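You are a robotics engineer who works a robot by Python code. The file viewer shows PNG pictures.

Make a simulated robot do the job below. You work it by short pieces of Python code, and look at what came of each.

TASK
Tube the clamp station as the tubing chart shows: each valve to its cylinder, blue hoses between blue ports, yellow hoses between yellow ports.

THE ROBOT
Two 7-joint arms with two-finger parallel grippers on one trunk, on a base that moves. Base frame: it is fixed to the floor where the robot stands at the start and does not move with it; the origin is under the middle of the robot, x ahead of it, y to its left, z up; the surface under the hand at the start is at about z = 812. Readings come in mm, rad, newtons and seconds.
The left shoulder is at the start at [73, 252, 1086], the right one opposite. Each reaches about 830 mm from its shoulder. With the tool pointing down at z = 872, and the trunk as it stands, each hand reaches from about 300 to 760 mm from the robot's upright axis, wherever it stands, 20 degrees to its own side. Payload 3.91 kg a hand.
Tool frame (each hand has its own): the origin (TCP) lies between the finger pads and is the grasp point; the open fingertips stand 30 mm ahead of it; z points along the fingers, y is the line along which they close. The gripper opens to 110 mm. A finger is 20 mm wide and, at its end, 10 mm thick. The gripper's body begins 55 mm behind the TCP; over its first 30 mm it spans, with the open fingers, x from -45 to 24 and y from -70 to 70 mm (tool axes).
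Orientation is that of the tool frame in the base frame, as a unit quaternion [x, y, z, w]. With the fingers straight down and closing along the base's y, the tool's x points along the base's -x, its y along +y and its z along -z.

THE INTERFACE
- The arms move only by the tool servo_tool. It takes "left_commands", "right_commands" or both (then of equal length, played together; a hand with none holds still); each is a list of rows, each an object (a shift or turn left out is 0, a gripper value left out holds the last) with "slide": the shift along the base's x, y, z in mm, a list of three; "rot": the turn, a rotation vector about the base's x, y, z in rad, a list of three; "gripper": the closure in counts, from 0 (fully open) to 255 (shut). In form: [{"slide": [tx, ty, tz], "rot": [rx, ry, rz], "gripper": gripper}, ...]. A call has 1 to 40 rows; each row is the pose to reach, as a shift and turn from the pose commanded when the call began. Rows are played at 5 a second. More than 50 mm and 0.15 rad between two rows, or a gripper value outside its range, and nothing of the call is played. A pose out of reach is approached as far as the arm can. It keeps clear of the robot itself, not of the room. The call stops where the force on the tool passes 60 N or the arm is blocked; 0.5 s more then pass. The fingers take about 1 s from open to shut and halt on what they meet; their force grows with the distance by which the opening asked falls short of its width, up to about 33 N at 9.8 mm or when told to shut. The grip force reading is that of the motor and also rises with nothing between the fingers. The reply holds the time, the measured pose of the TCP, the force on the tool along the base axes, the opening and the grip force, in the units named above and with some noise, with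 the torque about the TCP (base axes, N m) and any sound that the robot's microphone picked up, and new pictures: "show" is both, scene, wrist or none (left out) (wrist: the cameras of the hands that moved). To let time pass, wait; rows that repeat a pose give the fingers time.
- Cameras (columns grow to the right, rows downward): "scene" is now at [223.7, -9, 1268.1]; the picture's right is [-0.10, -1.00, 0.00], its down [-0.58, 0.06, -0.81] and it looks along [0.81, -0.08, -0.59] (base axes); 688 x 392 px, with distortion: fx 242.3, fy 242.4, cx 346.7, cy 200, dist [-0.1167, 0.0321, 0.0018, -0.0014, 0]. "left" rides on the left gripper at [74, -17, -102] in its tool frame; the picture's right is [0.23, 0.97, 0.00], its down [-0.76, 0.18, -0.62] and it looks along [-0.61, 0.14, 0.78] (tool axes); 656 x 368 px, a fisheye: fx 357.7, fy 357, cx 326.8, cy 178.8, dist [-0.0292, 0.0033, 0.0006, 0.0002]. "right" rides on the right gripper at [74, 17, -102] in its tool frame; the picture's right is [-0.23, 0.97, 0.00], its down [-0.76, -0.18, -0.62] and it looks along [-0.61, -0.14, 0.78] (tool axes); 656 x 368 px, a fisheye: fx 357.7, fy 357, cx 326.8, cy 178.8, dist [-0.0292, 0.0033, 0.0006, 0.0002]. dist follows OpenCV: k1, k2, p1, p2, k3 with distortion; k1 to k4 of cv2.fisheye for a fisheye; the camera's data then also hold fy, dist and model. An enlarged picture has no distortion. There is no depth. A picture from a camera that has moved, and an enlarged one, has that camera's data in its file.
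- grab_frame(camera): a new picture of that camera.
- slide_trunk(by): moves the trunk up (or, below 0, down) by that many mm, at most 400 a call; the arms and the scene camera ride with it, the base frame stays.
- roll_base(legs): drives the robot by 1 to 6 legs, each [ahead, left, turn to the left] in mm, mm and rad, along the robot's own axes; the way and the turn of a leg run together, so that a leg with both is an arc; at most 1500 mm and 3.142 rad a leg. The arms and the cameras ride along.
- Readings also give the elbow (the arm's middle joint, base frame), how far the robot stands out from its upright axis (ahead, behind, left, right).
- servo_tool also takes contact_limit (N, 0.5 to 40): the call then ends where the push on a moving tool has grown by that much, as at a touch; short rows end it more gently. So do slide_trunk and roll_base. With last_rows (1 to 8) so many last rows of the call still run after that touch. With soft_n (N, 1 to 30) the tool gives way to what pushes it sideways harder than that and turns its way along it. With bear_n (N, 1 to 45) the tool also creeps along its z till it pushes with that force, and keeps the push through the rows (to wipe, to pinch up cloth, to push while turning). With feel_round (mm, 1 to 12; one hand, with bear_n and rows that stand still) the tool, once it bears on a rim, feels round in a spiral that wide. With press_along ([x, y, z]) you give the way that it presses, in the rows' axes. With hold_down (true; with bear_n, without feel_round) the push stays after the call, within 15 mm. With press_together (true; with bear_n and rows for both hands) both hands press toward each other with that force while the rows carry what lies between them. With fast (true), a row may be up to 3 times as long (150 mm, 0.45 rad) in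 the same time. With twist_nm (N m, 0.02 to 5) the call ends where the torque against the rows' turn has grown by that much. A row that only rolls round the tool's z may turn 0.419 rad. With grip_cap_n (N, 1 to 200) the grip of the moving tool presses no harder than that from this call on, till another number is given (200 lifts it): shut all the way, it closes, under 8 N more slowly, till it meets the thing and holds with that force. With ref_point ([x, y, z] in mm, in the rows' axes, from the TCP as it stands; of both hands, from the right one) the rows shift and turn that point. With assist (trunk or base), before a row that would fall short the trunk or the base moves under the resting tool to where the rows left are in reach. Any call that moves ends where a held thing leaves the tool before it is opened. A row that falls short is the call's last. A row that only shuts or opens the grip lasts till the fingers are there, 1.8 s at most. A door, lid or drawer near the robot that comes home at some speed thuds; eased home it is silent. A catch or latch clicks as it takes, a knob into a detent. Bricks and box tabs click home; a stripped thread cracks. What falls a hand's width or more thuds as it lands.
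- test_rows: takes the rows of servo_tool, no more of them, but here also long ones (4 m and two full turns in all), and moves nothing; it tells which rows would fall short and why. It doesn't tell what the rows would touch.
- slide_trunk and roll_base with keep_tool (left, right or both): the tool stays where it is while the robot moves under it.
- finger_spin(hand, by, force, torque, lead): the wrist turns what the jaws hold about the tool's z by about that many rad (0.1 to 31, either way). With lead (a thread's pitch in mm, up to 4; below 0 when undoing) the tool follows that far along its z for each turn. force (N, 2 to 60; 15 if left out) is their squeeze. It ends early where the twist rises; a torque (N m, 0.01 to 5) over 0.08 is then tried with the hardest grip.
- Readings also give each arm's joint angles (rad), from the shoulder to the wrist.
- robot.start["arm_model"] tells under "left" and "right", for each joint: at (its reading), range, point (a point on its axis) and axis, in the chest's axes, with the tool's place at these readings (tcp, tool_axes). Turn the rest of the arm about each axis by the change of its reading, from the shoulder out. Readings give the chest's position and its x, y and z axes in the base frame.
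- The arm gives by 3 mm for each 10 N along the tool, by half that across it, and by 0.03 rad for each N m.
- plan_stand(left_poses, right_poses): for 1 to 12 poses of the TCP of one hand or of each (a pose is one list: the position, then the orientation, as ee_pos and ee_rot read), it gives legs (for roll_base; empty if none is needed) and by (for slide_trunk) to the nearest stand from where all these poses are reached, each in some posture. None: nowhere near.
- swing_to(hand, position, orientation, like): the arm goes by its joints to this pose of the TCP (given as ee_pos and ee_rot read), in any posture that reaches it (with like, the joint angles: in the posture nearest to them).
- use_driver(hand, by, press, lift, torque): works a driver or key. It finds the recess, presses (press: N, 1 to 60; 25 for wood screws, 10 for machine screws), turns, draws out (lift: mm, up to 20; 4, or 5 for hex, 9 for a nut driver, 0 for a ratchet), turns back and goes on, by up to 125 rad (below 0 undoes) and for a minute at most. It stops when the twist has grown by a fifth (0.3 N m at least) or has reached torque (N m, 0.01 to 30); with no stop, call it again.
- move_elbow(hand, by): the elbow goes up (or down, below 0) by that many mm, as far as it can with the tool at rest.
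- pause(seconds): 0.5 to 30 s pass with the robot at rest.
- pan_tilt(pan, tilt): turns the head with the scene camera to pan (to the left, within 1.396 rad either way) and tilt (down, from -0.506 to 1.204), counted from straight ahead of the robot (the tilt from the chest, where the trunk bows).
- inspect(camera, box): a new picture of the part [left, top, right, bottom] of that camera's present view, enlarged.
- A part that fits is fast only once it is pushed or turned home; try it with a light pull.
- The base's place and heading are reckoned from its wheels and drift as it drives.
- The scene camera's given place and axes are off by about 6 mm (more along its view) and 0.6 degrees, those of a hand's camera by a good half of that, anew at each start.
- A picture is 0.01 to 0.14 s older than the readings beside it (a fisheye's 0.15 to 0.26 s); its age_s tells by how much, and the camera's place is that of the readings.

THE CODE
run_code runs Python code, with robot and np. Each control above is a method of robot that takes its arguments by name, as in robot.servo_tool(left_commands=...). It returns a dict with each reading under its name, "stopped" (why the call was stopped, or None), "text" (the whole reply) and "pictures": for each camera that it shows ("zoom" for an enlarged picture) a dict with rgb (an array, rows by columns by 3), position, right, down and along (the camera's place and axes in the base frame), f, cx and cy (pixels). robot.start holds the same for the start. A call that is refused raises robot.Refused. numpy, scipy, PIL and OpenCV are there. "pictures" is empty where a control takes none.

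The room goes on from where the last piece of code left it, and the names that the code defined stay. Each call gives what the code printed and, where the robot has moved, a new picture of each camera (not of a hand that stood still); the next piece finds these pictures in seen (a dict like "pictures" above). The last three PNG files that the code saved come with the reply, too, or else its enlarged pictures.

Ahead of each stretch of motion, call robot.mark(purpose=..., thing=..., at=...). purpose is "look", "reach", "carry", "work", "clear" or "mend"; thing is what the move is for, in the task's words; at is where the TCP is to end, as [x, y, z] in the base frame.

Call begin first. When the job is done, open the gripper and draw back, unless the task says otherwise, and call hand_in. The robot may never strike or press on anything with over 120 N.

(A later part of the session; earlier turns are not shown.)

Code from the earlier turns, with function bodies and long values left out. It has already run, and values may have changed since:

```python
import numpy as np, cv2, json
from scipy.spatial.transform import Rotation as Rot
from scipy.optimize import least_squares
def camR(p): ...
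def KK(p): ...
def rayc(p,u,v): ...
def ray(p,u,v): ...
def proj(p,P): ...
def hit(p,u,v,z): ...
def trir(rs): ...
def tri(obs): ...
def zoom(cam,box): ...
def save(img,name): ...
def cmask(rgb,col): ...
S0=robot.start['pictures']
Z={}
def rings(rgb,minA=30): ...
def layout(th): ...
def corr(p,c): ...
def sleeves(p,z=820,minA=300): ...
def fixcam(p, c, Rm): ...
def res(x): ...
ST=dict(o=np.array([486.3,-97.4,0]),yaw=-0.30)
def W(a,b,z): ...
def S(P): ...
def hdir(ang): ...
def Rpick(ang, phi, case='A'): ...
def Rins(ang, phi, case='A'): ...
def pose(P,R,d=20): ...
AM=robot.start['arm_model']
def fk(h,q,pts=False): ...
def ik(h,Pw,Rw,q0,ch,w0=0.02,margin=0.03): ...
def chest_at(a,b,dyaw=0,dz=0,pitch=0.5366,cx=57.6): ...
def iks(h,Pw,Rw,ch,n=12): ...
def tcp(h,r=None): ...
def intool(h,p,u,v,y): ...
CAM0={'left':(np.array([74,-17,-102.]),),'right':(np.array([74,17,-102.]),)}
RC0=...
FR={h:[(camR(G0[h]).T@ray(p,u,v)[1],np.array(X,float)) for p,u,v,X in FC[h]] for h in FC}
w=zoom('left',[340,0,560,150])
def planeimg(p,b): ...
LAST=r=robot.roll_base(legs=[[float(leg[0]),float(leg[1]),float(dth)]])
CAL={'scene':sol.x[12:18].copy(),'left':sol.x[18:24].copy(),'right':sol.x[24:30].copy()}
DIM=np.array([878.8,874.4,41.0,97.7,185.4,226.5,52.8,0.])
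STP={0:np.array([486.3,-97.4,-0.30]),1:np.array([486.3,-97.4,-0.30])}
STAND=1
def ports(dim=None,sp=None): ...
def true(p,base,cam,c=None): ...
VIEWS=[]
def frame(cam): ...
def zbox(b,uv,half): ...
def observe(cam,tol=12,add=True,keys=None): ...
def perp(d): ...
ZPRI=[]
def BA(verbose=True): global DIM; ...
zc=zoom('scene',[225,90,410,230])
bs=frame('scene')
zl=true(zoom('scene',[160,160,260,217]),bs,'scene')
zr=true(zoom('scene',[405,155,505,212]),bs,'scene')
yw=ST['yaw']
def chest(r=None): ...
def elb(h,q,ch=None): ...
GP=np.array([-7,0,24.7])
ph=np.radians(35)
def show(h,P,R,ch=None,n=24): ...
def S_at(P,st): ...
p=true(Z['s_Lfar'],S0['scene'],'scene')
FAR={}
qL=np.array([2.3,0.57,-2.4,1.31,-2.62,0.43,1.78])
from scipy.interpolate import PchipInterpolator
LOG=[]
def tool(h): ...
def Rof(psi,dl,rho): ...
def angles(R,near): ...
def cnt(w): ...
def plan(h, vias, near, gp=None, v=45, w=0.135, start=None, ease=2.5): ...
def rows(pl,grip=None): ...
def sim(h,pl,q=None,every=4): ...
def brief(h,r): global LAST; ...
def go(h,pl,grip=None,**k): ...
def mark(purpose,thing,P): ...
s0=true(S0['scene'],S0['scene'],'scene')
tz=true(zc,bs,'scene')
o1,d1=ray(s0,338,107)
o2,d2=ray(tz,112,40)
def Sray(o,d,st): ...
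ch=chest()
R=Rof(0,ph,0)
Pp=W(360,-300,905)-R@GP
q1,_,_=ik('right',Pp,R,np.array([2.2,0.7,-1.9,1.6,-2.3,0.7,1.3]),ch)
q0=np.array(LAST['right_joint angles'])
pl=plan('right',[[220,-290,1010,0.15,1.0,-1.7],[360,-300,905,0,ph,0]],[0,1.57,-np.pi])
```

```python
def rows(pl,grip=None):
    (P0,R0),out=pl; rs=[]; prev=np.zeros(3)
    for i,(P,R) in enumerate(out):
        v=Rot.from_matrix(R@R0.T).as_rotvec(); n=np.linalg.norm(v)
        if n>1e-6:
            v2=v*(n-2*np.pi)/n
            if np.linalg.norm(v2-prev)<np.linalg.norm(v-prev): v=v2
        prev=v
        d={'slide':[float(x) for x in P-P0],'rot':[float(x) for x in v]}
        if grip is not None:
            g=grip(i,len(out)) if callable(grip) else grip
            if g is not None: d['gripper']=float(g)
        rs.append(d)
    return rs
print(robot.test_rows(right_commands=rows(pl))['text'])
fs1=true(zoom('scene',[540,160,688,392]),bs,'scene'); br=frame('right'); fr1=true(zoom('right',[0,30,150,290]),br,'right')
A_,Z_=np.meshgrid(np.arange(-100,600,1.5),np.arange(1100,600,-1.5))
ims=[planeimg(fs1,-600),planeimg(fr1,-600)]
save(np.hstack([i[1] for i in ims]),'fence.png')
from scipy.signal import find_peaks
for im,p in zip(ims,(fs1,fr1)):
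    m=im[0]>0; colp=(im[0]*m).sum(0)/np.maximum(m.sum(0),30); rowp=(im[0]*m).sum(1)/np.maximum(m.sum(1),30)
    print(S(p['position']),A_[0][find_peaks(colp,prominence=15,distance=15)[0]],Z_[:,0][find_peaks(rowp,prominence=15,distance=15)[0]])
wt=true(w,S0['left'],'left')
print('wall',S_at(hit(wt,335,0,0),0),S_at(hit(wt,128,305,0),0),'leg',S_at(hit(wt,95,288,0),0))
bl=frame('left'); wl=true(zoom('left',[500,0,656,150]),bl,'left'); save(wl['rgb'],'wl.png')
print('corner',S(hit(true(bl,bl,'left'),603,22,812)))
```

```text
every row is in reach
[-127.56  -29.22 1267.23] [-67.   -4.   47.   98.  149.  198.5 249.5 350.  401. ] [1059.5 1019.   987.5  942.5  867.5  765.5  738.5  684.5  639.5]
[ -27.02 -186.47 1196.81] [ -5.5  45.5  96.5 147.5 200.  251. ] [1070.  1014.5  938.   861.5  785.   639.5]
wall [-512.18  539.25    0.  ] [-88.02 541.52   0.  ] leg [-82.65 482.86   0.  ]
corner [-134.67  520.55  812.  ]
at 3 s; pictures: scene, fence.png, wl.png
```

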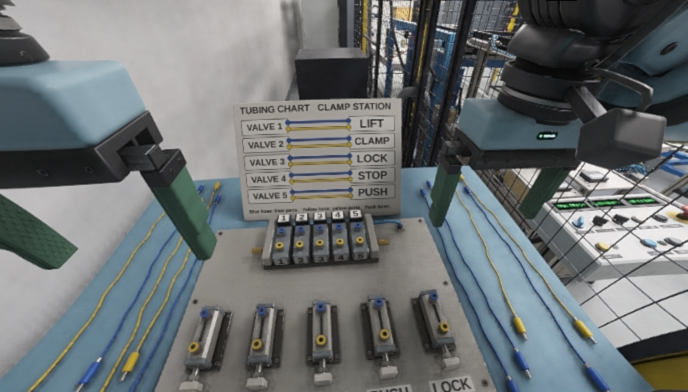

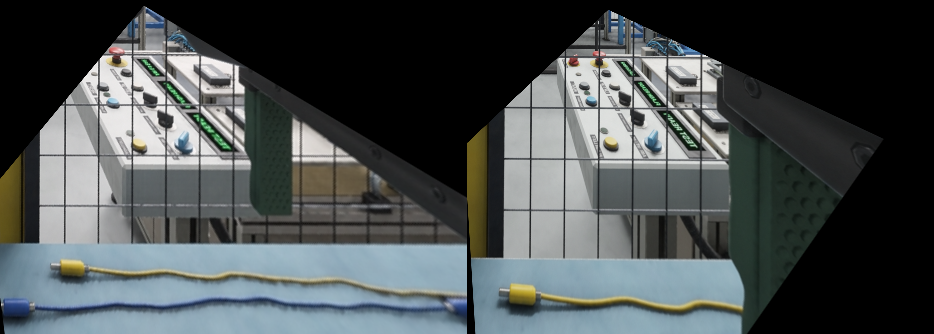

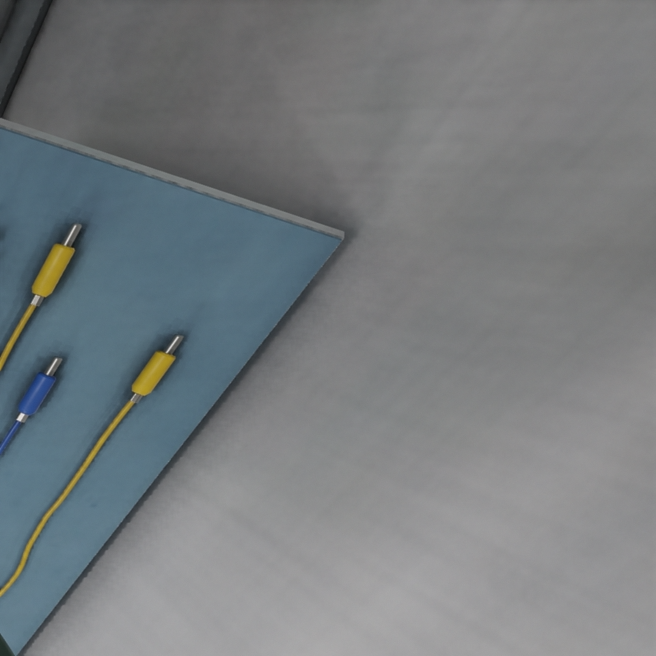

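```python
RG={h:np.array(AM[h]['range']) for h in AM}
def ikq3(h,Pw,Rw,q0,q3,ch=None):
    ch=ch or chest(); Pc=ch[1].T@(Pw-ch[0]); Rc=ch[1].T@Rw; q=np.array(q0,float); q[2]=q3; idx=[0,1,3,4,5,6]
    for it in range(80):
        T,RR,P,A=fk(h,q,True); e=np.r_[(Pc-T)/200,Rot.from_matrix(Rc@RR.T).as_rotvec()]
        if np.abs(e).max()<2e-4: break
        J=np.r_[np.cross(A,T-P).T/200,A.T][:,idx]; dq=np.linalg.solve(J.T@J+1e-4*np.eye(6),J.T@e); q[idx]+=dq*min(1,0.4/np.abs(dq).max())
    return q,np.abs(e).max()
def wrap(x): return (x+np.pi)%(2*np.pi)-np.pi
def both(q):
    a=q.copy(); a[4:]=wrap(a[4:]); b=a.copy(); b[4]=wrap(b[4]+np.pi); b[5]=-b[5]; b[6]=wrap(b[6]+np.pi); return (a,b) if a[5]>0 else (b,a)
for h,lst in (('right',[(392,-296),(428,-328),(475,-360),(392,-436),(458,-447)]),('left',[(416,300),(481,323),(403,348),(471,372),(440,442)])):
    for a,b in lst:
        print(h,a,b)
        for q3 in (-2.5,-2.3,-2.1):
            o=[]
            for da,dz in ((-25,70),(0,0)):
                R=Rof(0,ph,0); q,e=ikq3(h,W(a+da,b,819+dz)-R@GP,R,[2.3,0.57,-2.4,1.31,-2.4,0.43,1.6],q3); o+=[both(q)[0][3:],elb(h,q).round()[1:]]
            print('  ',q3,*o)
```

```text
right 392 -296
   -2.5 [ 1.69 -2.57  0.61  1.84] [-450. 1192.] [ 1.5  -2.73  0.55  2.  ] [-426. 1144.]
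   -2.3 [ 1.69 -2.53  0.69  1.65] [-474. 1159.] [ 1.5  -2.68  0.61  1.78] [-449. 1116.]
   -2.1 [ 1.69 -2.52  0.76  1.49] [-489. 1128.] [ 1.5  -2.66  0.66  1.59] [-465. 1088.]
right 428 -328
   -2.5 [ 1.5  -2.48  0.47  1.72] [-448. 1180.] [ 1.3  -2.65  0.4   1.9 ] [-422. 1130.]
   -2.3 [ 1.5  -2.43  0.56  1.51] [-469. 1152.] [ 1.3  -2.58  0.46  1.65] [-442. 1107.]
   -2.1 [ 1.5  -2.42  0.63  1.36] [-483. 1124.] [ 1.3  -2.54  0.52  1.46] [-456. 1083.]
right 475 -360
   -2.5 [ 1.22 -2.2   0.31  1.43] [-432. 1161.] [ 0.96 -2.26  0.19  1.52] [-399. 1102.]
   -2.3 [ 1.22 -2.17  0.4   1.25] [-449. 1138.] [ 0.96 -2.19  0.27  1.27] [-414. 1086.]
   -2.1 [ 1.22 -2.19  0.48  1.11] [-462. 1115.] [ 0.96 -2.19  0.34  1.11] [-425. 1068.]
right 392 -436
   -2.5 [ 1.56 -2.46  0.37  1.45] [-523. 1163.] [ 1.37 -2.8   0.28  1.84] [-495. 1127.]
   -2.3 [ 1.56 -2.37  0.44  1.25] [-536. 1137.] [ 1.37 -2.61  0.33  1.52] [-510. 1104.]
   -2.1 [ 1.56 -2.33  0.51  1.11] [-544. 1114.] [ 1.37 -2.51  0.38  1.3 ] [-519. 1083.]
right 458 -447
   -2.5 [ 1.19 -1.97  0.2   1.07] [-478. 1152.] [ 0.93 -1.87  0.07  1.02] [-444. 1098.]
   -2.3 [ 1.19 -1.96  0.29  0.91] [-492. 1131.] [ 0.93 -1.83  0.15  0.82] [-456. 1083.]
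   -2.1 [ 1.19 -1.98  0.38  0.81] [-502. 1110.] [ 0.93 -1.87  0.23  0.71] [-466. 1067.]
left 416 300
   -2.5 [ 1.56 -2.51  0.48  1.71] [ 423. 1180.] [ 1.35 -2.7   0.41  1.92] [ 397. 1133.]
   -2.3 [ 1.55 -2.46  0.56  1.51] [ 443. 1151.] [ 1.35 -2.62  0.47  1.67] [ 416. 1109.]
   -2.1 [ 1.55 -2.44  0.64  1.36] [ 456. 1123.] [ 1.35 -2.57  0.52  1.47] [ 430. 1084.]
left 481 323
   -2.5 [ 1.18 -2.14  0.29  1.37] [ 388. 1158.] [ 0.9  -2.12  0.17  1.38] [ 355. 1097.]
   -2.3 [ 1.18 -2.12  0.38  1.2 ] [ 405. 1136.] [ 0.9  -2.08  0.25  1.17] [ 369. 1082.]
   -2.1 [ 1.18 -2.14  0.46  1.07] [ 418. 1114.] [ 0.9  -2.1   0.32  1.02] [ 379. 1065.]
left 403 348
   -2.5 [ 1.57 -2.51  0.44  1.61] [ 456. 1172.] [ 1.38 -2.76  0.36  1.89] [ 429. 1131.]
   -2.3 [ 1.57 -2.44  0.51  1.4 ] [ 473. 1145.] [ 1.38 -2.64  0.41  1.61] [ 446. 1107.]
   -2.1 [ 1.57 -2.41  0.58  1.25] [ 483. 1119.] [ 1.38 -2.56  0.46  1.41] [ 458. 1084.]
left 471 372
   -2.5 [ 1.18 -2.04  0.23  1.2 ] [ 416. 1154.] [ 0.9  -1.97  0.11  1.18] [ 382. 1096.]
   -2.3 [ 1.18 -2.03  0.32  1.04] [ 431. 1133.] [ 0.9  -1.93  0.19  0.97] [ 395. 1081.]
   -2.1 [ 1.18 -2.05  0.41  0.92] [ 442. 1111.] [ 0.9  -1.96  0.26  0.84] [ 404. 1065.]
left 440 442
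   -2.5 [ 1.22 -1.87  0.18  0.9 ] [ 461. 1150.] [ 0.97 -1.67  0.04  0.77] [ 428. 1101.]
   -2.3 [ 1.22 -1.88  0.27  0.77] [ 473. 1130.] [ 0.97 -1.7   0.13  0.65] [ 440. 1085.]
   -2.1 [ 1.22 -1.91  0.35  0.69] [ 482. 1109.] [ 0.97 -1.77  0.2   0.57] [ 448. 1069.]
at 3 s; pictures: none, as the robot has not moved
```

```python
def gpof(phi,dep=5.5): return np.array([-10+dep/2/np.cos(phi),0,30-dep/2/np.sin(phi)])
ph=np.radians(38); GP=gpof(ph)
def swing(h,x,q3,qg,dry=False,gp=None):
    gp=GP if gp is None else gp
    R=Rof(*x[3:]); P=W(*x[:3])-R@gp; q,e=ikq3(h,P,R,qg,q3); ch=chest(); q0=np.array(LAST[h+'_joint angles'])
    if dry:
        print(q,e)
        for t in np.linspace(0,1,9):
            T,RR,Pj,A=fk(h,q0+(q-q0)*t,True); f=lambda X:S(ch[1]@X+ch[0]).round()
            print(round(t,2),'gp',f(T+RR@gp),'cam',f(T+RR@[110,0,-115]),'wr',f(Pj[5]),'el',f(Pj[3]))
        return q
    return brief(h,robot.swing_to(hand=h,position=[float(v) for v in P],orientation=[float(v) for v in Rot.from_matrix(R).as_quat()],like=[float(v) for v in q]))
QP=[2.3,0.57,-2.4,1.4,-2.5,0.55,1.7]
x=[378,-296,880,0,ph,0]
q=swing('right',x,-2.45,QP,dry=True)
mark('reach','blue hose for valve 5, far plug',W(391,-296,819)-Rof(0,ph,0)@GP)
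r=swing('right',x,-2.45,QP)
```

```text
[ 2.53  0.61 -2.45  1.61 -2.42  0.58  1.68] 2.2627823341281326e-06
0.0 gp [  53. -206. 1070.] cam [ -63. -206. 1211.] wr [  47. -205. 1286.] el [ -10. -474. 1145.]
0.12 gp [ 101. -185. 1041.] cam [ -11. -132. 1175.] wr [  78. -191. 1255.] el [  -7. -468. 1149.]
0.25 gp [ 152. -177. 1010.] cam [  65.  -84. 1142.] wr [ 106. -183. 1221.] el [  -4. -463. 1153.]
0.38 gp [ 202. -180.  980.] cam [ 149.  -70. 1115.] wr [ 132. -183. 1184.] el [  -2. -459. 1158.]
0.5 gp [ 251. -193.  952.] cam [ 223.  -86. 1098.] wr [ 155. -190. 1146.] el [  -1. -455. 1162.]
0.62 gp [ 295. -213.  930.] cam [ 279. -124. 1088.] wr [ 175. -205. 1108.] el [  -0. -452. 1166.]
0.75 gp [ 332. -238.  911.] cam [ 313. -176. 1082.] wr [ 191. -228. 1074.] el [  -0. -450. 1171.]
0.88 gp [ 360. -266.  895.] cam [ 331. -234. 1072.] wr [ 203. -259. 1043.] el [  -1. -448. 1176.]
1.0 gp [ 378. -296.  880.] cam [ 339. -296. 1058.] wr [ 212. -296. 1018.] el [  -2. -447. 1181.]
t=7.6 stop=None gp=[ 378.67 -294.46  878.75] F=[0.0, 0.6, 0.7] M=[-0.03, 0.0, -0.01] w=109.9 ff=0.1 q=[2.478, 0.665, -2.335, 1.609, -2.405, 0.63, 1.578] elbow=[  -5. -461. 1163.] chestz=1092.8 bias=[ 0.36  1.58 -0.48] []
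at 8 s; pictures: scene, right
```

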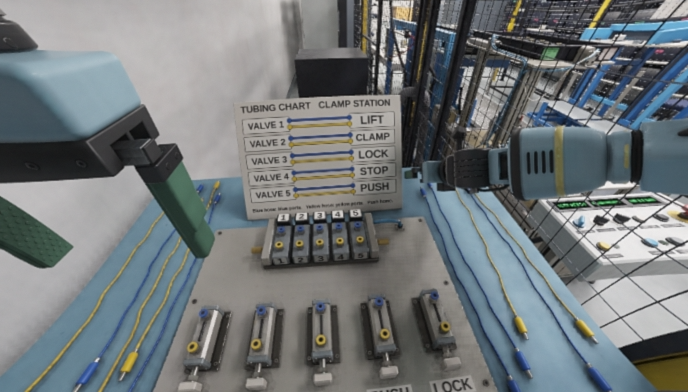

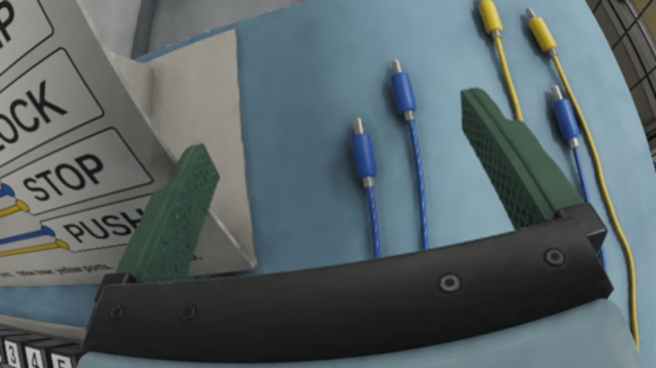

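```python
def shot(cam,P,half=55):
    b=frame(cam); tb=true(b,b,cam); uv=proj(tb,P); return true(zoom(cam,zbox(b,uv,half)),b,cam)
def submask(rgb,col):
    f=rgb.astype(np.float32)+8
    if col=='b': return (f[...,2]-f[...,1])/f[...,2]   # blue sleeve ~0.5, table ~0.13
    return (np.minimum(f[...,0],f[...,1])-f[...,2])/np.maximum(f[...,0],f[...,1])
PL=dict(r=7.0,l=28.0,f=1.5,stem=12.0,rs=3.0)
def sdf_ray(o,D,c,ax,r,l,f):
    t0=(c-o)@D.T; ts=t0[:,None]+np.linspace(-18,18,73)[None]; X=o+D[:,None,:]*ts[...,None]-c
    u=X@ax; rad=np.sqrt(np.maximum((X**2).sum(-1)-u**2,0)); qx=rad-(r-f); qy=np.abs(u)-(l/2-f)
    return (np.hypot(np.maximum(qx,0),np.maximum(qy,0))+np.minimum(np.maximum(qx,qy),0)-f).min(1)
def outline(p,col,P):
    m=(cv2.GaussianBlur(submask(p['rgb'],col),(0,0),1.0)>(0.31 if col=='b' else 0.33)).astype(np.uint8)
    sc=p['f']/np.linalg.norm(P-p['position']); k=int(5.5*sc)|1
    m=cv2.morphologyEx(m,cv2.MORPH_CLOSE,np.ones((3,3),np.uint8))
    cs,_=cv2.findContours(m,cv2.RETR_EXTERNAL,cv2.CHAIN_APPROX_NONE); m=cv2.drawContours(m.copy(),[c for c in cs if cv2.contourArea(c)<900*sc*sc],-1,1,-1)
    mo=cv2.morphologyEx(m,cv2.MORPH_OPEN,cv2.getStructuringElement(cv2.MORPH_ELLIPSE,(k,k)))
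    n,lab,st,ce=cv2.connectedComponentsWithStats(mo); uv=proj(p,P)
    i=min([j for j in range(1,n) if st[j,4]>40*sc*sc],key=lambda j:np.linalg.norm(ce[j]-uv))
    mm=cv2.dilate((lab==i).astype(np.uint8),np.ones((int(1.5*sc)|1,)*2,np.uint8))&m
    c=max(cv2.findContours(mm,cv2.RETR_EXTERNAL,cv2.CHAIN_APPROX_NONE)[0],key=len)[:,0].astype(float)
    d=c-ce[i]; c=c+0.5*d/np.linalg.norm(d,axis=1)[:,None]
    return c[::max(1,len(c)//120)],ce[i]
def dirs(p,c):
    D=np.c_[(c[:,0]-p['cx'])/p['f'],(c[:,1]-p['cy'])/p['f'],np.ones(len(c))]@camR(p).T; return D/np.linalg.norm(D,axis=1)[:,None]
def draw(p,c,ax,pts=None,img=None):
    im=p['rgb'].copy() if img is None else img; e1=np.cross(ax,c-p['position']); e1/=np.linalg.norm(e1); e2=np.cross(ax,e1); an=np.linspace(0,2*np.pi,40)[:,None]
    for u0,u1,r_ in ((-PL['l']/2,PL['l']/2,PL['r']),(PL['l']/2,PL['l']/2+PL['stem'],PL['rs'])):
        for s in (1,-1): cv2.polylines(im,[np.round(proj(p,[c+ax*u0+s*e1*r_,c+ax*u1+s*e1*r_])*8).astype(np.int32)],False,(255,0,0),1,cv2.LINE_AA,3)
        for u in ((u0,u1) if r_>5 else (u1,)): cv2.polylines(im,[np.round(proj(p,c+ax*u+r_*(np.cos(an)*e1+np.sin(an)*e2))*8).astype(np.int32)],False,(255,0,0),1,cv2.LINE_AA,3)
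    if pts is not None:
        for q in pts: cv2.circle(im,(int(q[0]),int(q[1])),1,(0,255,0),-1)
    return im
def fitlying(p,col,P,ang,z=None,size=False):
    c,ce=outline(p,col,P); D=dirs(p,c); z=P[2] if z is None else z; P=hit(p,*ce,z)
    def f(x):
        return sdf_ray(p['position'],D,np.r_[x[:2],z],hdir(x[2]),*(x[3:6] if size else (PL['r'],PL['l'],PL['f'])))
    s_=least_squares(f,np.r_[P[:2],ang,[7,28,1.5] if size else []],loss='soft_l1',f_scale=0.15,diff_step=None,x_scale=np.r_[1,1,.1,[1,1,1] if size else []])
    return np.r_[s_.x[:2],z],s_.x[2],s_.x[3:],np.median(np.abs(s_.fun)),c
p1=shot('right',W(391,-296,819)); c,an,sz,e,pts=fitlying(p1,'b',W(391,-296,819),ST['yaw'],size=True); print(S(c),an-ST['yaw'],sz,e)
save(draw(p1,c,hdir(an),pts),'plug.png'); save(p1['rgb'],'plugraw.png')
p2=shot('right',W(428,-328,819)); c2,an2,sz,e,pts=fitlying(p2,'b',W(428,-328,819),ST['yaw'],size=True); print(S(c2),an2-ST['yaw'],sz,e)
for nm,PP,pp in (('R1',W(391,-296,819),p1),('R2',W(428,-328,819),p2)):
    c_,ce=outline(zr,'b',PP); c_,ce2=outline(pp,'b',PP); Q,e=tri([(zr,*ce),(pp,*ce2)]); print(nm,S(Q),e)
p3=shot('right',W(420,-440,819),70); save(p3['rgb'],'r45.png')
print(len(observe('scene')['obs'])); BA()
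```

```text
[ 388.91 -305.25  819.  ] -0.015128228114766606 [ 5.79 24.56  1.36] 0.04603363468511146
[ 424.24 -336.68  819.  ] -0.009940596015928893 [ 5.82 22.87 -1.24] 0.056383774518630414
R1 [ 394.13 -301.55  811.27] [4.376816007154745, 4.376816007154827]
R2 [ 430.81 -334.21  811.88] [4.406070064871533, 4.4060700648715105]
20
dim [876.73 873.52  41.22  98.11 186.52 227.54  52.95  -0.  ] sd [4.14 4.15 0.38 0.9  1.76 2.16 0.5  0.09]
stand [489.99 -97.43] -0.2919 [1.86 1.37 0.  ]
scene [  1.05  -2.82  -8.05  -9.03 -10.31  -5.34]
left [ 1.12 -0.77 -1.5   0.22 -3.24 -0.61]
right [-0.25  0.68  1.58  6.78  0.23  3.06]
[('s', 19, 0.04), ('l', 4, 0.57), ('r', 19, 0.16), ('s', 20, 0.04), ('l', 14, 0.16), ('r', 7, 0.35), ('s', 20, 0.05)]
at 8 s; pictures: plug.png, plugraw.png, r45.png
```

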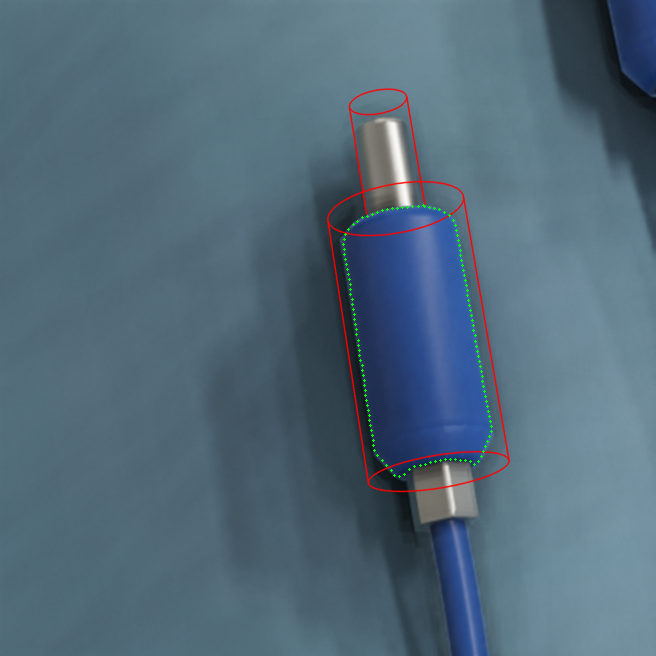

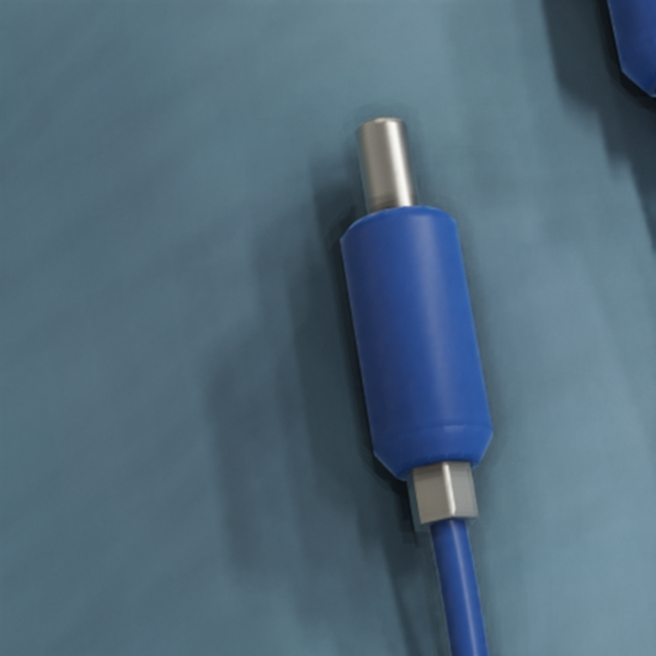

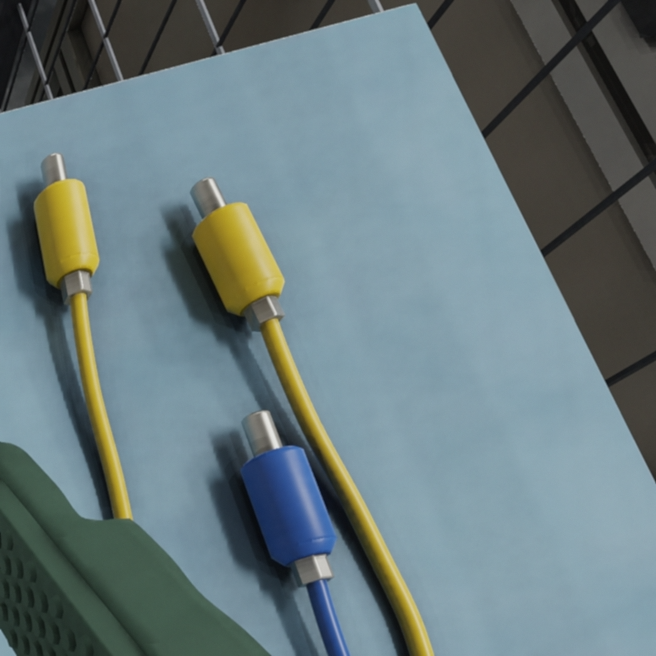

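```python
PL=dict(r=6.0,l=25.0,f=1.0,stem=10.0,rs=2.5)
def sdf_ray(o,D,c,ax,r,l,f):
    t0=(c-o)@D.T; ts=t0[:,None]+np.linspace(-16,16,129)[None]; X=o+D[:,None,:]*ts[...,None]-c
    u=X@ax; rad=np.sqrt(np.maximum((X**2).sum(-1)-u**2,0)); qx=rad-(r-f); qy=u-(l/2-f)
    front=np.hypot(np.maximum(qx,0),np.maximum(qy,0))+np.minimum(np.maximum(qx,qy),0)-f
    k=0.55; ch_=((rad-r)-k*(u+l/2-3.0))/np.hypot(1,k)
    return np.maximum(np.maximum(front,ch_),-l/2-u).min(1)
c,an,sz,e,pts=fitlying(p1,'b',W(391,-305,819),ST['yaw'],size=True); print(S(c),an-ST['yaw'],sz,e)
def lm(cam,name,col,Ps,ang=0,half=55,V=None):
    b=frame(cam); tb=true(b,b,cam); z=true(zoom(cam,zbox(b,proj(tb,W(*Ps)),half)),b,cam)
    c,an,_,e,pts=fitlying(z,col,W(*Ps),ST['yaw']+ang); d=camR(tb).T@(c-tb['position']); d/=np.linalg.norm(d)
    print(cam,name,S(c),round(an-ST['yaw'],3),round(e,3))
    return (name,d),b
LM={}
def addlm(cam,lst):
    obs=[]
    for name,col,Ps,ang in lst:
        o,b=lm(cam,name,col,Ps,ang); obs.append(o); LM.setdefault(name,np.array(Ps[:2],float))
    VIEWS.append(dict(cam=cam,stand=STAND,pos=np.array(b['position']),R=camR(b),obs=obs))
def addold(cam,b,z,st,lst):
    tb=true(b,b,cam); obs=[]; x,y,yaw=STP[st]
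    for name,col,Ps,ang in lst:
        P=np.array([x,y,0])+Rot.from_euler('z',yaw).apply(Ps)
        c,an,_,e,pts=fitlying(z,col,P,yaw+ang); d=camR(tb).T@(c-tb['position']); obs.append((name,d/np.linalg.norm(d))); print(cam,name,S_at(c,st),round(an-yaw,3),round(e,3)); LM.setdefault(name,np.array(Ps[:2],float))
    VIEWS.append(dict(cam=cam,stand=st,pos=np.array(b['position']),R=camR(b),obs=obs))
addlm('right',[('R1f','b',(389,-305,819),0),('R2f','b',(424,-337,819),0),('R4f','b',(389,-444,819),0),('R5f','y',(458,-455,819),0)])
print(np.abs(zr['position']-true(bs,bs,'scene')['position']))
addold('scene',bs,zr,1,[('R1f','b',(391,-296,819),0),('R2f','b',(428,-328,819),0),('R4f','b',(391,-436,819),0)])
near=[('R1n','b',(-91,-293,819),np.pi),('R2n','b',(-53,-327,819),np.pi),('R3n','y',(2,-359,819),np.pi),('R5n','y',(-19,-479,819),np.pi)]
addold('scene',S0['scene'],true(Z['s_Rnear'],S0['scene'],'scene'),0,near)
addold('right',S0['right'],true(Z['r_near'],S0['right'],'right'),0,near)
nearL=[('L1n','b',(-67,303,819),np.pi),('L2n','y',(-2,327,819),np.pi),('L3n','y',(-81,350,819),np.pi),('L5n','y',(-42,455,819),np.pi)]
addold('scene',S0['scene'],true(Z['s_Lnear'],S0['scene'],'scene'),0,nearL)
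addold('left',S0['left'],true(Z['l_near'],S0['left'],'left'),0,nearL)
addlm('left',nearL)
EX=dict(zp=818.5,fz=30.,fx=0.,fy=0.)
def BA(verbose=True):
    global DIM
    cams=['scene','left','right']; st=sorted(STP); ln=list(LM); n0=26+3*len(st)
    x0=np.r_[DIM,np.concatenate([CAL[c] for c in cams]),np.concatenate([STP[s] for s in st]),list(EX.values()),np.concatenate([LM[k] for k in ln])]
    pre=[(V,np.array([perp(d) for k,d in V['obs']]),np.array([2. if isinstance(k,str) else 1. for k,d in V['obs']])) for V in VIEWS]
    def f(x,split=False):
        zp,fz,fx,fy=x[n0:n0+4]; Ls={}; r=[]
        for i,s in enumerate(st):
            sp=x[26+3*i:29+3*i]; Ls[s]=ports(x[:8],sp); c_,s2=np.cos(sp[2]),np.sin(sp[2])
            for j,k in enumerate(ln):
                a,b=x[n0+4+2*j:n0+6+2*j]; Ls[s][k]=np.array([sp[0]+a*c_-b*s2,sp[1]+a*s2+b*c_,zp])
        Rm={c:Rot.from_rotvec(x[11+6*i:14+6*i]).as_matrix() for i,c in enumerate(cams)}
        for V,E,wt in pre:
            c=x[8+6*cams.index(V['cam']):][:6]; o=V['pos']+V['R']@c[:3]; R=V['R']@Rm[V['cam']]
            v=(np.array([Ls[V['stand']][k] for k,d in V['obs']])-o)@R; n=np.linalg.norm(v,axis=1)
            e=np.einsum('nij,nj->ni',E,v)
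            r.append(e if split else (e/(np.hypot(0.25,n*0.0005)*wt*V.get('w',1))[:,None]).ravel())
        for h in ('left','right'):
            c=x[8+6*cams.index(h):][:6]; o=CAM0[h][0]+RC0[h]@c[:3]; R=RC0[h]@Rm[h]
            e=np.array([perp(d)@(R.T@(np.array([X[0]+fx,X[1]+np.sign(X[1])*fy,fz])-o)) for d,X in FR[h]])
            r.append(e if split else e.ravel()/0.25)
        if split: return r
        for i,sc in enumerate((1,.55,.55)):
            c=x[8+6*i:14+6*i]; r+=[c[:3]/(np.array([3.5,3.5,6])*sc),c[3:]/(0.006*sc)]
        r.append([x[7]/0.3,(zp-818.5)/3,(fz-30)/1.5,fx/0.5,fy/1.0])
        for i,v,s in ZPRI: r.append([((zp if i=='zp' else x[i])-v)/s])
        return np.concatenate(r)
    s_=least_squares(f,x0,x_scale='jac',loss='soft_l1',f_scale=2,max_nfev=25); x=s_.x
    DIM=x[:8].copy()
    for i,c in enumerate(cams): CAL[c]=x[8+6*i:14+6*i].copy()
    for i,s in enumerate(st): STP[s]=x[26+3*i:29+3*i].copy()
    for i,k in enumerate(EX): EX[k]=float(x[n0+i])
    for j,k in enumerate(ln): LM[k]=x[n0+4+2*j:n0+6+2*j].copy()
    ST['o']=np.r_[STP[STAND][:2],0]; ST['yaw']=STP[STAND][2]
    if verbose:
        sd=np.sqrt(np.diag(np.linalg.pinv(s_.jac.T@s_.jac)))
        print('dim',DIM,'sd',sd[:2]); print('stand',STP[STAND][:2],round(STP[STAND][2],4),sd[n0-3:n0],{k:round(v,2) for k,v in EX.items()},'cost',round(s_.cost,1))
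        for c in cams: print(c,CAL[c]*[1,1,1,1e3,1e3,1e3])
        es=f(x,True); print([(V['cam'][0],len(e),round(float(np.sqrt((e**2).mean())),2)) for (V,_,_),e in zip(pre,es)][-16:],'fingers',[round(float(np.sqrt((e**2).mean())),2) for e in es[-2:]])
BA(); print(LM)
```

```text
[ 388.54 -305.39  819.  ] -0.014188043997291955 [ 5.81 25.36  1.82] 0.044638950831476176
right R1f [ 388.24 -305.17  819.  ] -0.015 0.206
right R2f [ 423.36 -336.48  819.  ] -0.007 0.176
right R4f [ 388.13 -439.99  819.  ] -0.006 0.122
right R5f [ 453.79 -449.43  819.  ] 0.061 0.088
[0.1  0.09 0.18]
scene R1f [ 389.05 -294.48  819.  ] -0.171 1.06
scene R2f [ 425.23 -326.71  819.  ] -0.199 0.982
scene R4f [ 387.69 -434.81  819.  ] -0.206 0.535
scene R1n [ -92.34 -293.79  819.  ] 3.142 0.518
scene R2n [ -55.28 -327.71  819.  ] 3.005 0.851
scene R3n [  -0.38 -360.87  819.  ] 3.029 0.308
scene R5n [ -21.54 -480.04  819.  ] 3.198 0.401
right R1n [ -92.08 -294.1   819.  ] 3.138 0.152
right R2n [ -54.84 -327.28  819.  ] 3.022 0.947
right R3n [  -0.16 -360.19  819.  ] 3.046 0.248
right R5n [ -21.63 -478.39  819.  ] 3.219 0.24
scene L1n [-66.35 302.31 819.  ] 3.143 0.115
scene L2n [ -0.95 326.03 819.  ] 3.128 0.118
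scene L3n [-80.16 349.71 819.  ] 3.133 0.143
scene L5n [-42.24 453.93 819.  ] 3.104 0.083
left L1n [-67.21 302.69 819.  ] 3.143 0.109
left L2n [ -1.62 326.45 819.  ] 3.137 0.121
left L3n [-80.88 349.8  819.  ] 3.141 0.116
left L5n [-41.96 454.14 819.  ] 3.115 0.078
left L1n [-69.4  303.73 819.  ] 3.143 0.154
left L2n [ -3.66 327.72 819.  ] 3.139 0.187
left L3n [-83.37 351.14 819.  ] 3.142 0.217
left L5n [-44.24 455.77 819.  ] 3.131 0.209
dim [875.18 871.55  41.5   98.77 187.88 229.31  53.34   0.05] sd [1.48 1.45]
stand [489.35 -97.66] -0.2981 [0.73 0.33 0.  ] {'zp': 817.56, 'fz': 26.79, 'fx': -0.46, 'fy': 0.84} cost 75.0
scene [  0.85  -1.08 -10.37  -5.76  -5.35  -1.33]
left [ 2.17 -0.51 -1.83  0.04 -7.34  3.85]
right [-1.31 -2.11  0.06  2.17 -5.16  8.85]
[('s', 19, 0.08), ('l', 4, 0.56), ('r', 19, 0.17), ('s', 20, 0.05), ('l', 14, 0.2), ('r', 7, 0.52), ('s', 20, 0.06), ('r', 4, 0.34), ('s', 3, 1.65), ('s', 4, 0.26), ('r', 4, 0.18), ('s', 4, 0.7), ('l', 4, 0.3), ('l', 4, 0.98)] fingers [0.25, 0.34]
{'R1f': array([ 393.34, -300.06]), 'R2f': array([ 429.09, -331.86]), 'R4f': array([ 392.91, -437.6 ]), 'R5f': array([ 459.56, -446.33]), 'R1n': array([ -92.95, -295.26]), 'R2n': array([ -55.62, -328.92]), 'R3n': array([  -0.56, -362.16]), 'R5n': array([ -22.05, -481.12]), 'L1n': array([-68.59, 304.26]), 'L2n': array([ -2.72, 328.32]), 'L3n': array([-82.48, 351.67]), 'L5n': array([-43.67, 456.71])}
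at 8 s; pictures: 114_zoom.png, 116_zoom.png, 118_zoom.png
```

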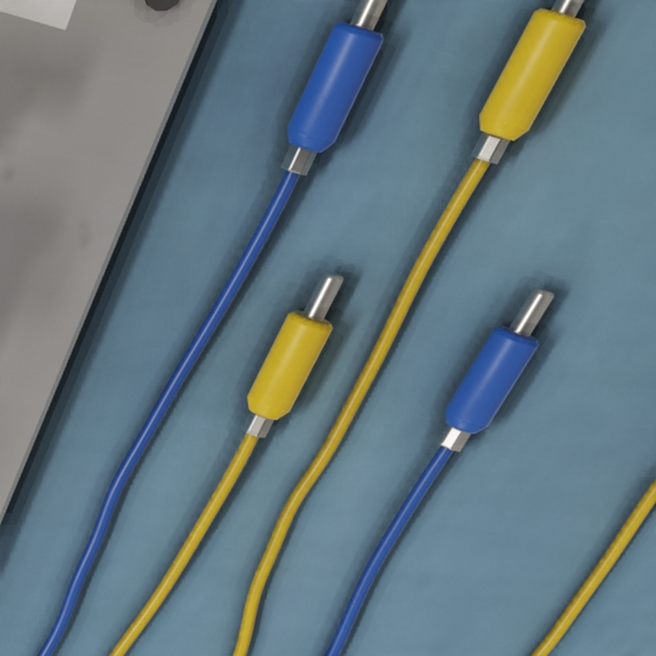

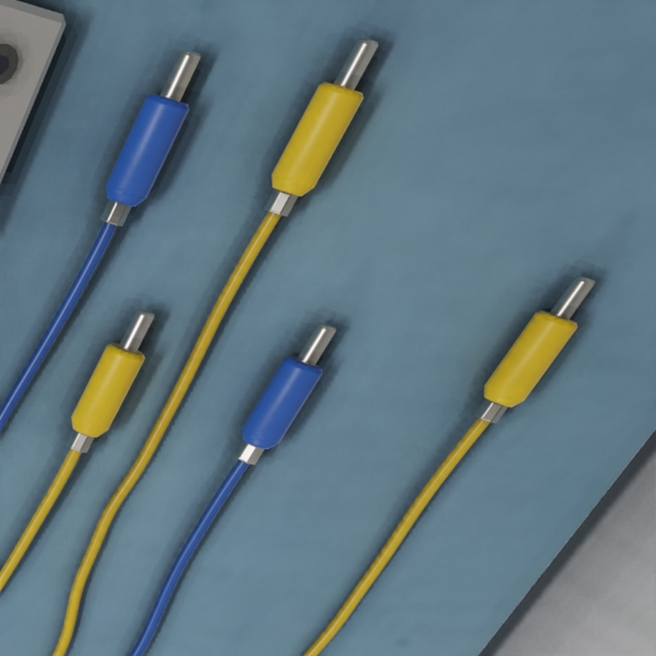

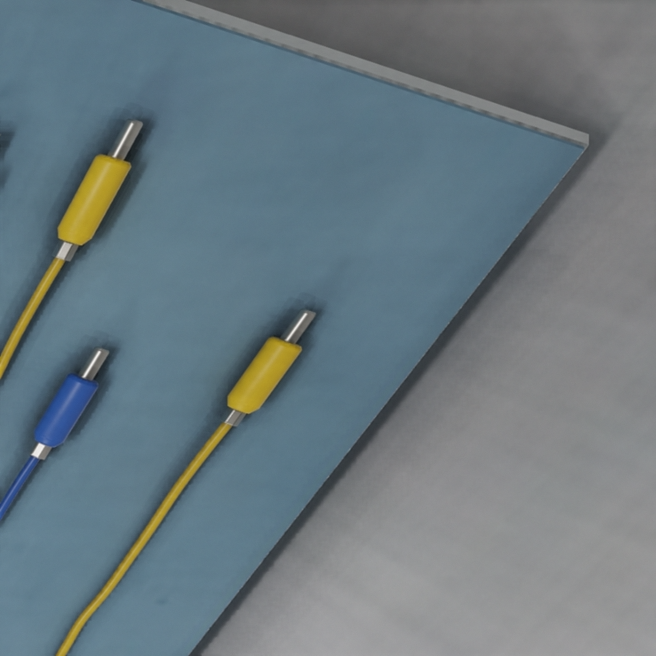

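```python
GP=gpof(ph,5.3)-[0,0,1.5]
pl=plan('right',[[392,-300,838,-0.01,ph,0]],[0,ph,0],v=14,ease=1.5); print(len(pl[1]))
r=go('right',pl,grip=cnt(26))
p1=shot('right',W(393,-300,817.5),60); c,an,sz,e,pts=fitlying(p1,'b',W(393,-300,817.5),ST['yaw'],size=True); print(S(c),an-ST['yaw'],sz,e)
save(draw(p1,c,hdir(an),pts),'plug.png')
```

```text
5
t=9.1 stop=None gp=[ 393.58 -301.02  839.36] F=[-1.4, -0.4, 0.4] M=[0.0, -0.01, 0.0] w=26.3 ff=0.1 q=[2.272, 0.688, -2.168, 1.504, -2.484, 0.654, 1.504] elbow=[   4. -463. 1113.] chestz=1094.8 bias=[-0.6   0.82 -2.19] ["right joints allow a turn about the tool's z of: [2.618, -4.887]"]
[ 396.45 -302.25  817.5 ] -0.009505485032216154 [ 5.94 25.8   1.47] 0.04301862005488366
at 9 s; pictures: scene, right, plug.png
```

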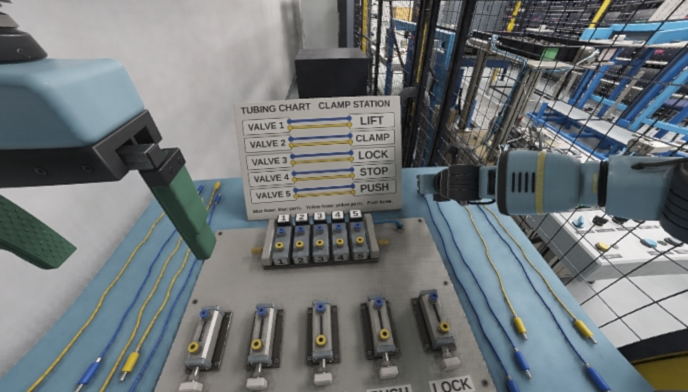

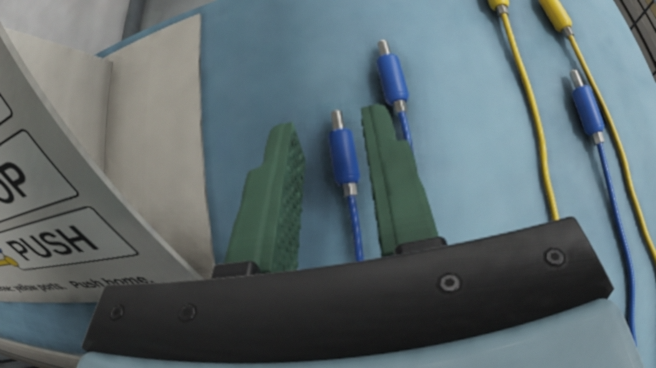

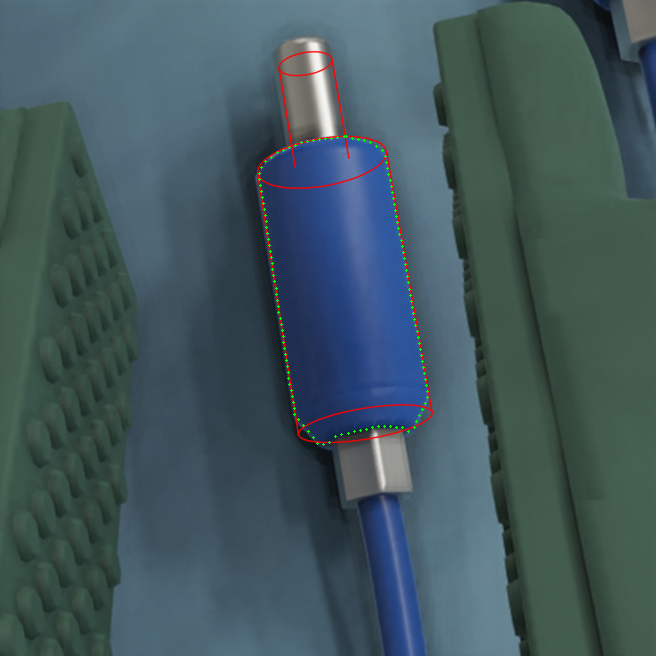

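```python
b=frame('right'); tb=true(b,b,'right')
for (u,v,X) in ((66,101,(10,-13.15,30)),(135,305,(-10,-13.15,30)),(434,20,(10,13.15,30))):
    FR['right'].append((camR(tb).T@ray(p1,u,v)[1],np.array(X,float)))
PL.update(r=6.0,l=26.0,f=1.5,stem=12.0,rs=2.6)
print([np.array(frame('right')['position']) for i in range(3)])
for h,P,R,Pr,Rr in LOG: print(S(P),S(Pr),Rot.from_matrix(Rr@R.T).as_rotvec()*1000)
T,RR=fk('right',LAST['right_joint angles']); ch=chest(); print('fk',S(ch[1]@T+ch[0]))
for nm,col,Ps in (('R1f','b',(393,-300,817.5)),('R2f','b',(429,-332,817.5)),('R4f','b',(393,-437,817.5))):
    z=shot('right',W(*Ps)); c,an,sz,e,pts=fitlying(z,col,W(*Ps),ST['yaw'],size=True); print(nm,S(c),LM[nm],sz,e)
P,R=tool('right'); c,an,sz,e,pts=fitlying(p1,'b',W(393,-300,817.5),ST['yaw'],size=True); print('in tool',R.T@(c-P))
```

```text
[array([ 724.3, -501.2,  980.5]), array([ 724.3, -501.2,  980.5]), array([ 724.3, -501.2,  980.5])]
[ 364.71 -292.03  899.53] [ 364.56 -293.62  900.1 ] [ 0.9  -0.34  2.16]
[ 378.52 -300.78  859.42] [ 376.42 -301.59  860.3 ] [0.78 1.32 2.48]
fk [ 377.36 -301.37  858.9 ]
R1f [ 396.5 -302.2  817.5] [ 393.34 -300.06] [ 5.94 25.86  1.61] 0.04892289771332092
R2f [ 432.93 -334.08  817.5 ] [ 429.09 -331.86] [ 5.99 24.99  1.6 ] 0.04730155248264323
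R4f [ 396.6  -437.97  817.5 ] [ 392.91 -437.6 ] [ 4.46 25.87 -1.42] 0.08698356318819656
in tool [-22.16   1.06  39.86]
at 9 s; pictures: 130_zoom.png, 132_zoom.png, 134_zoom.png
```

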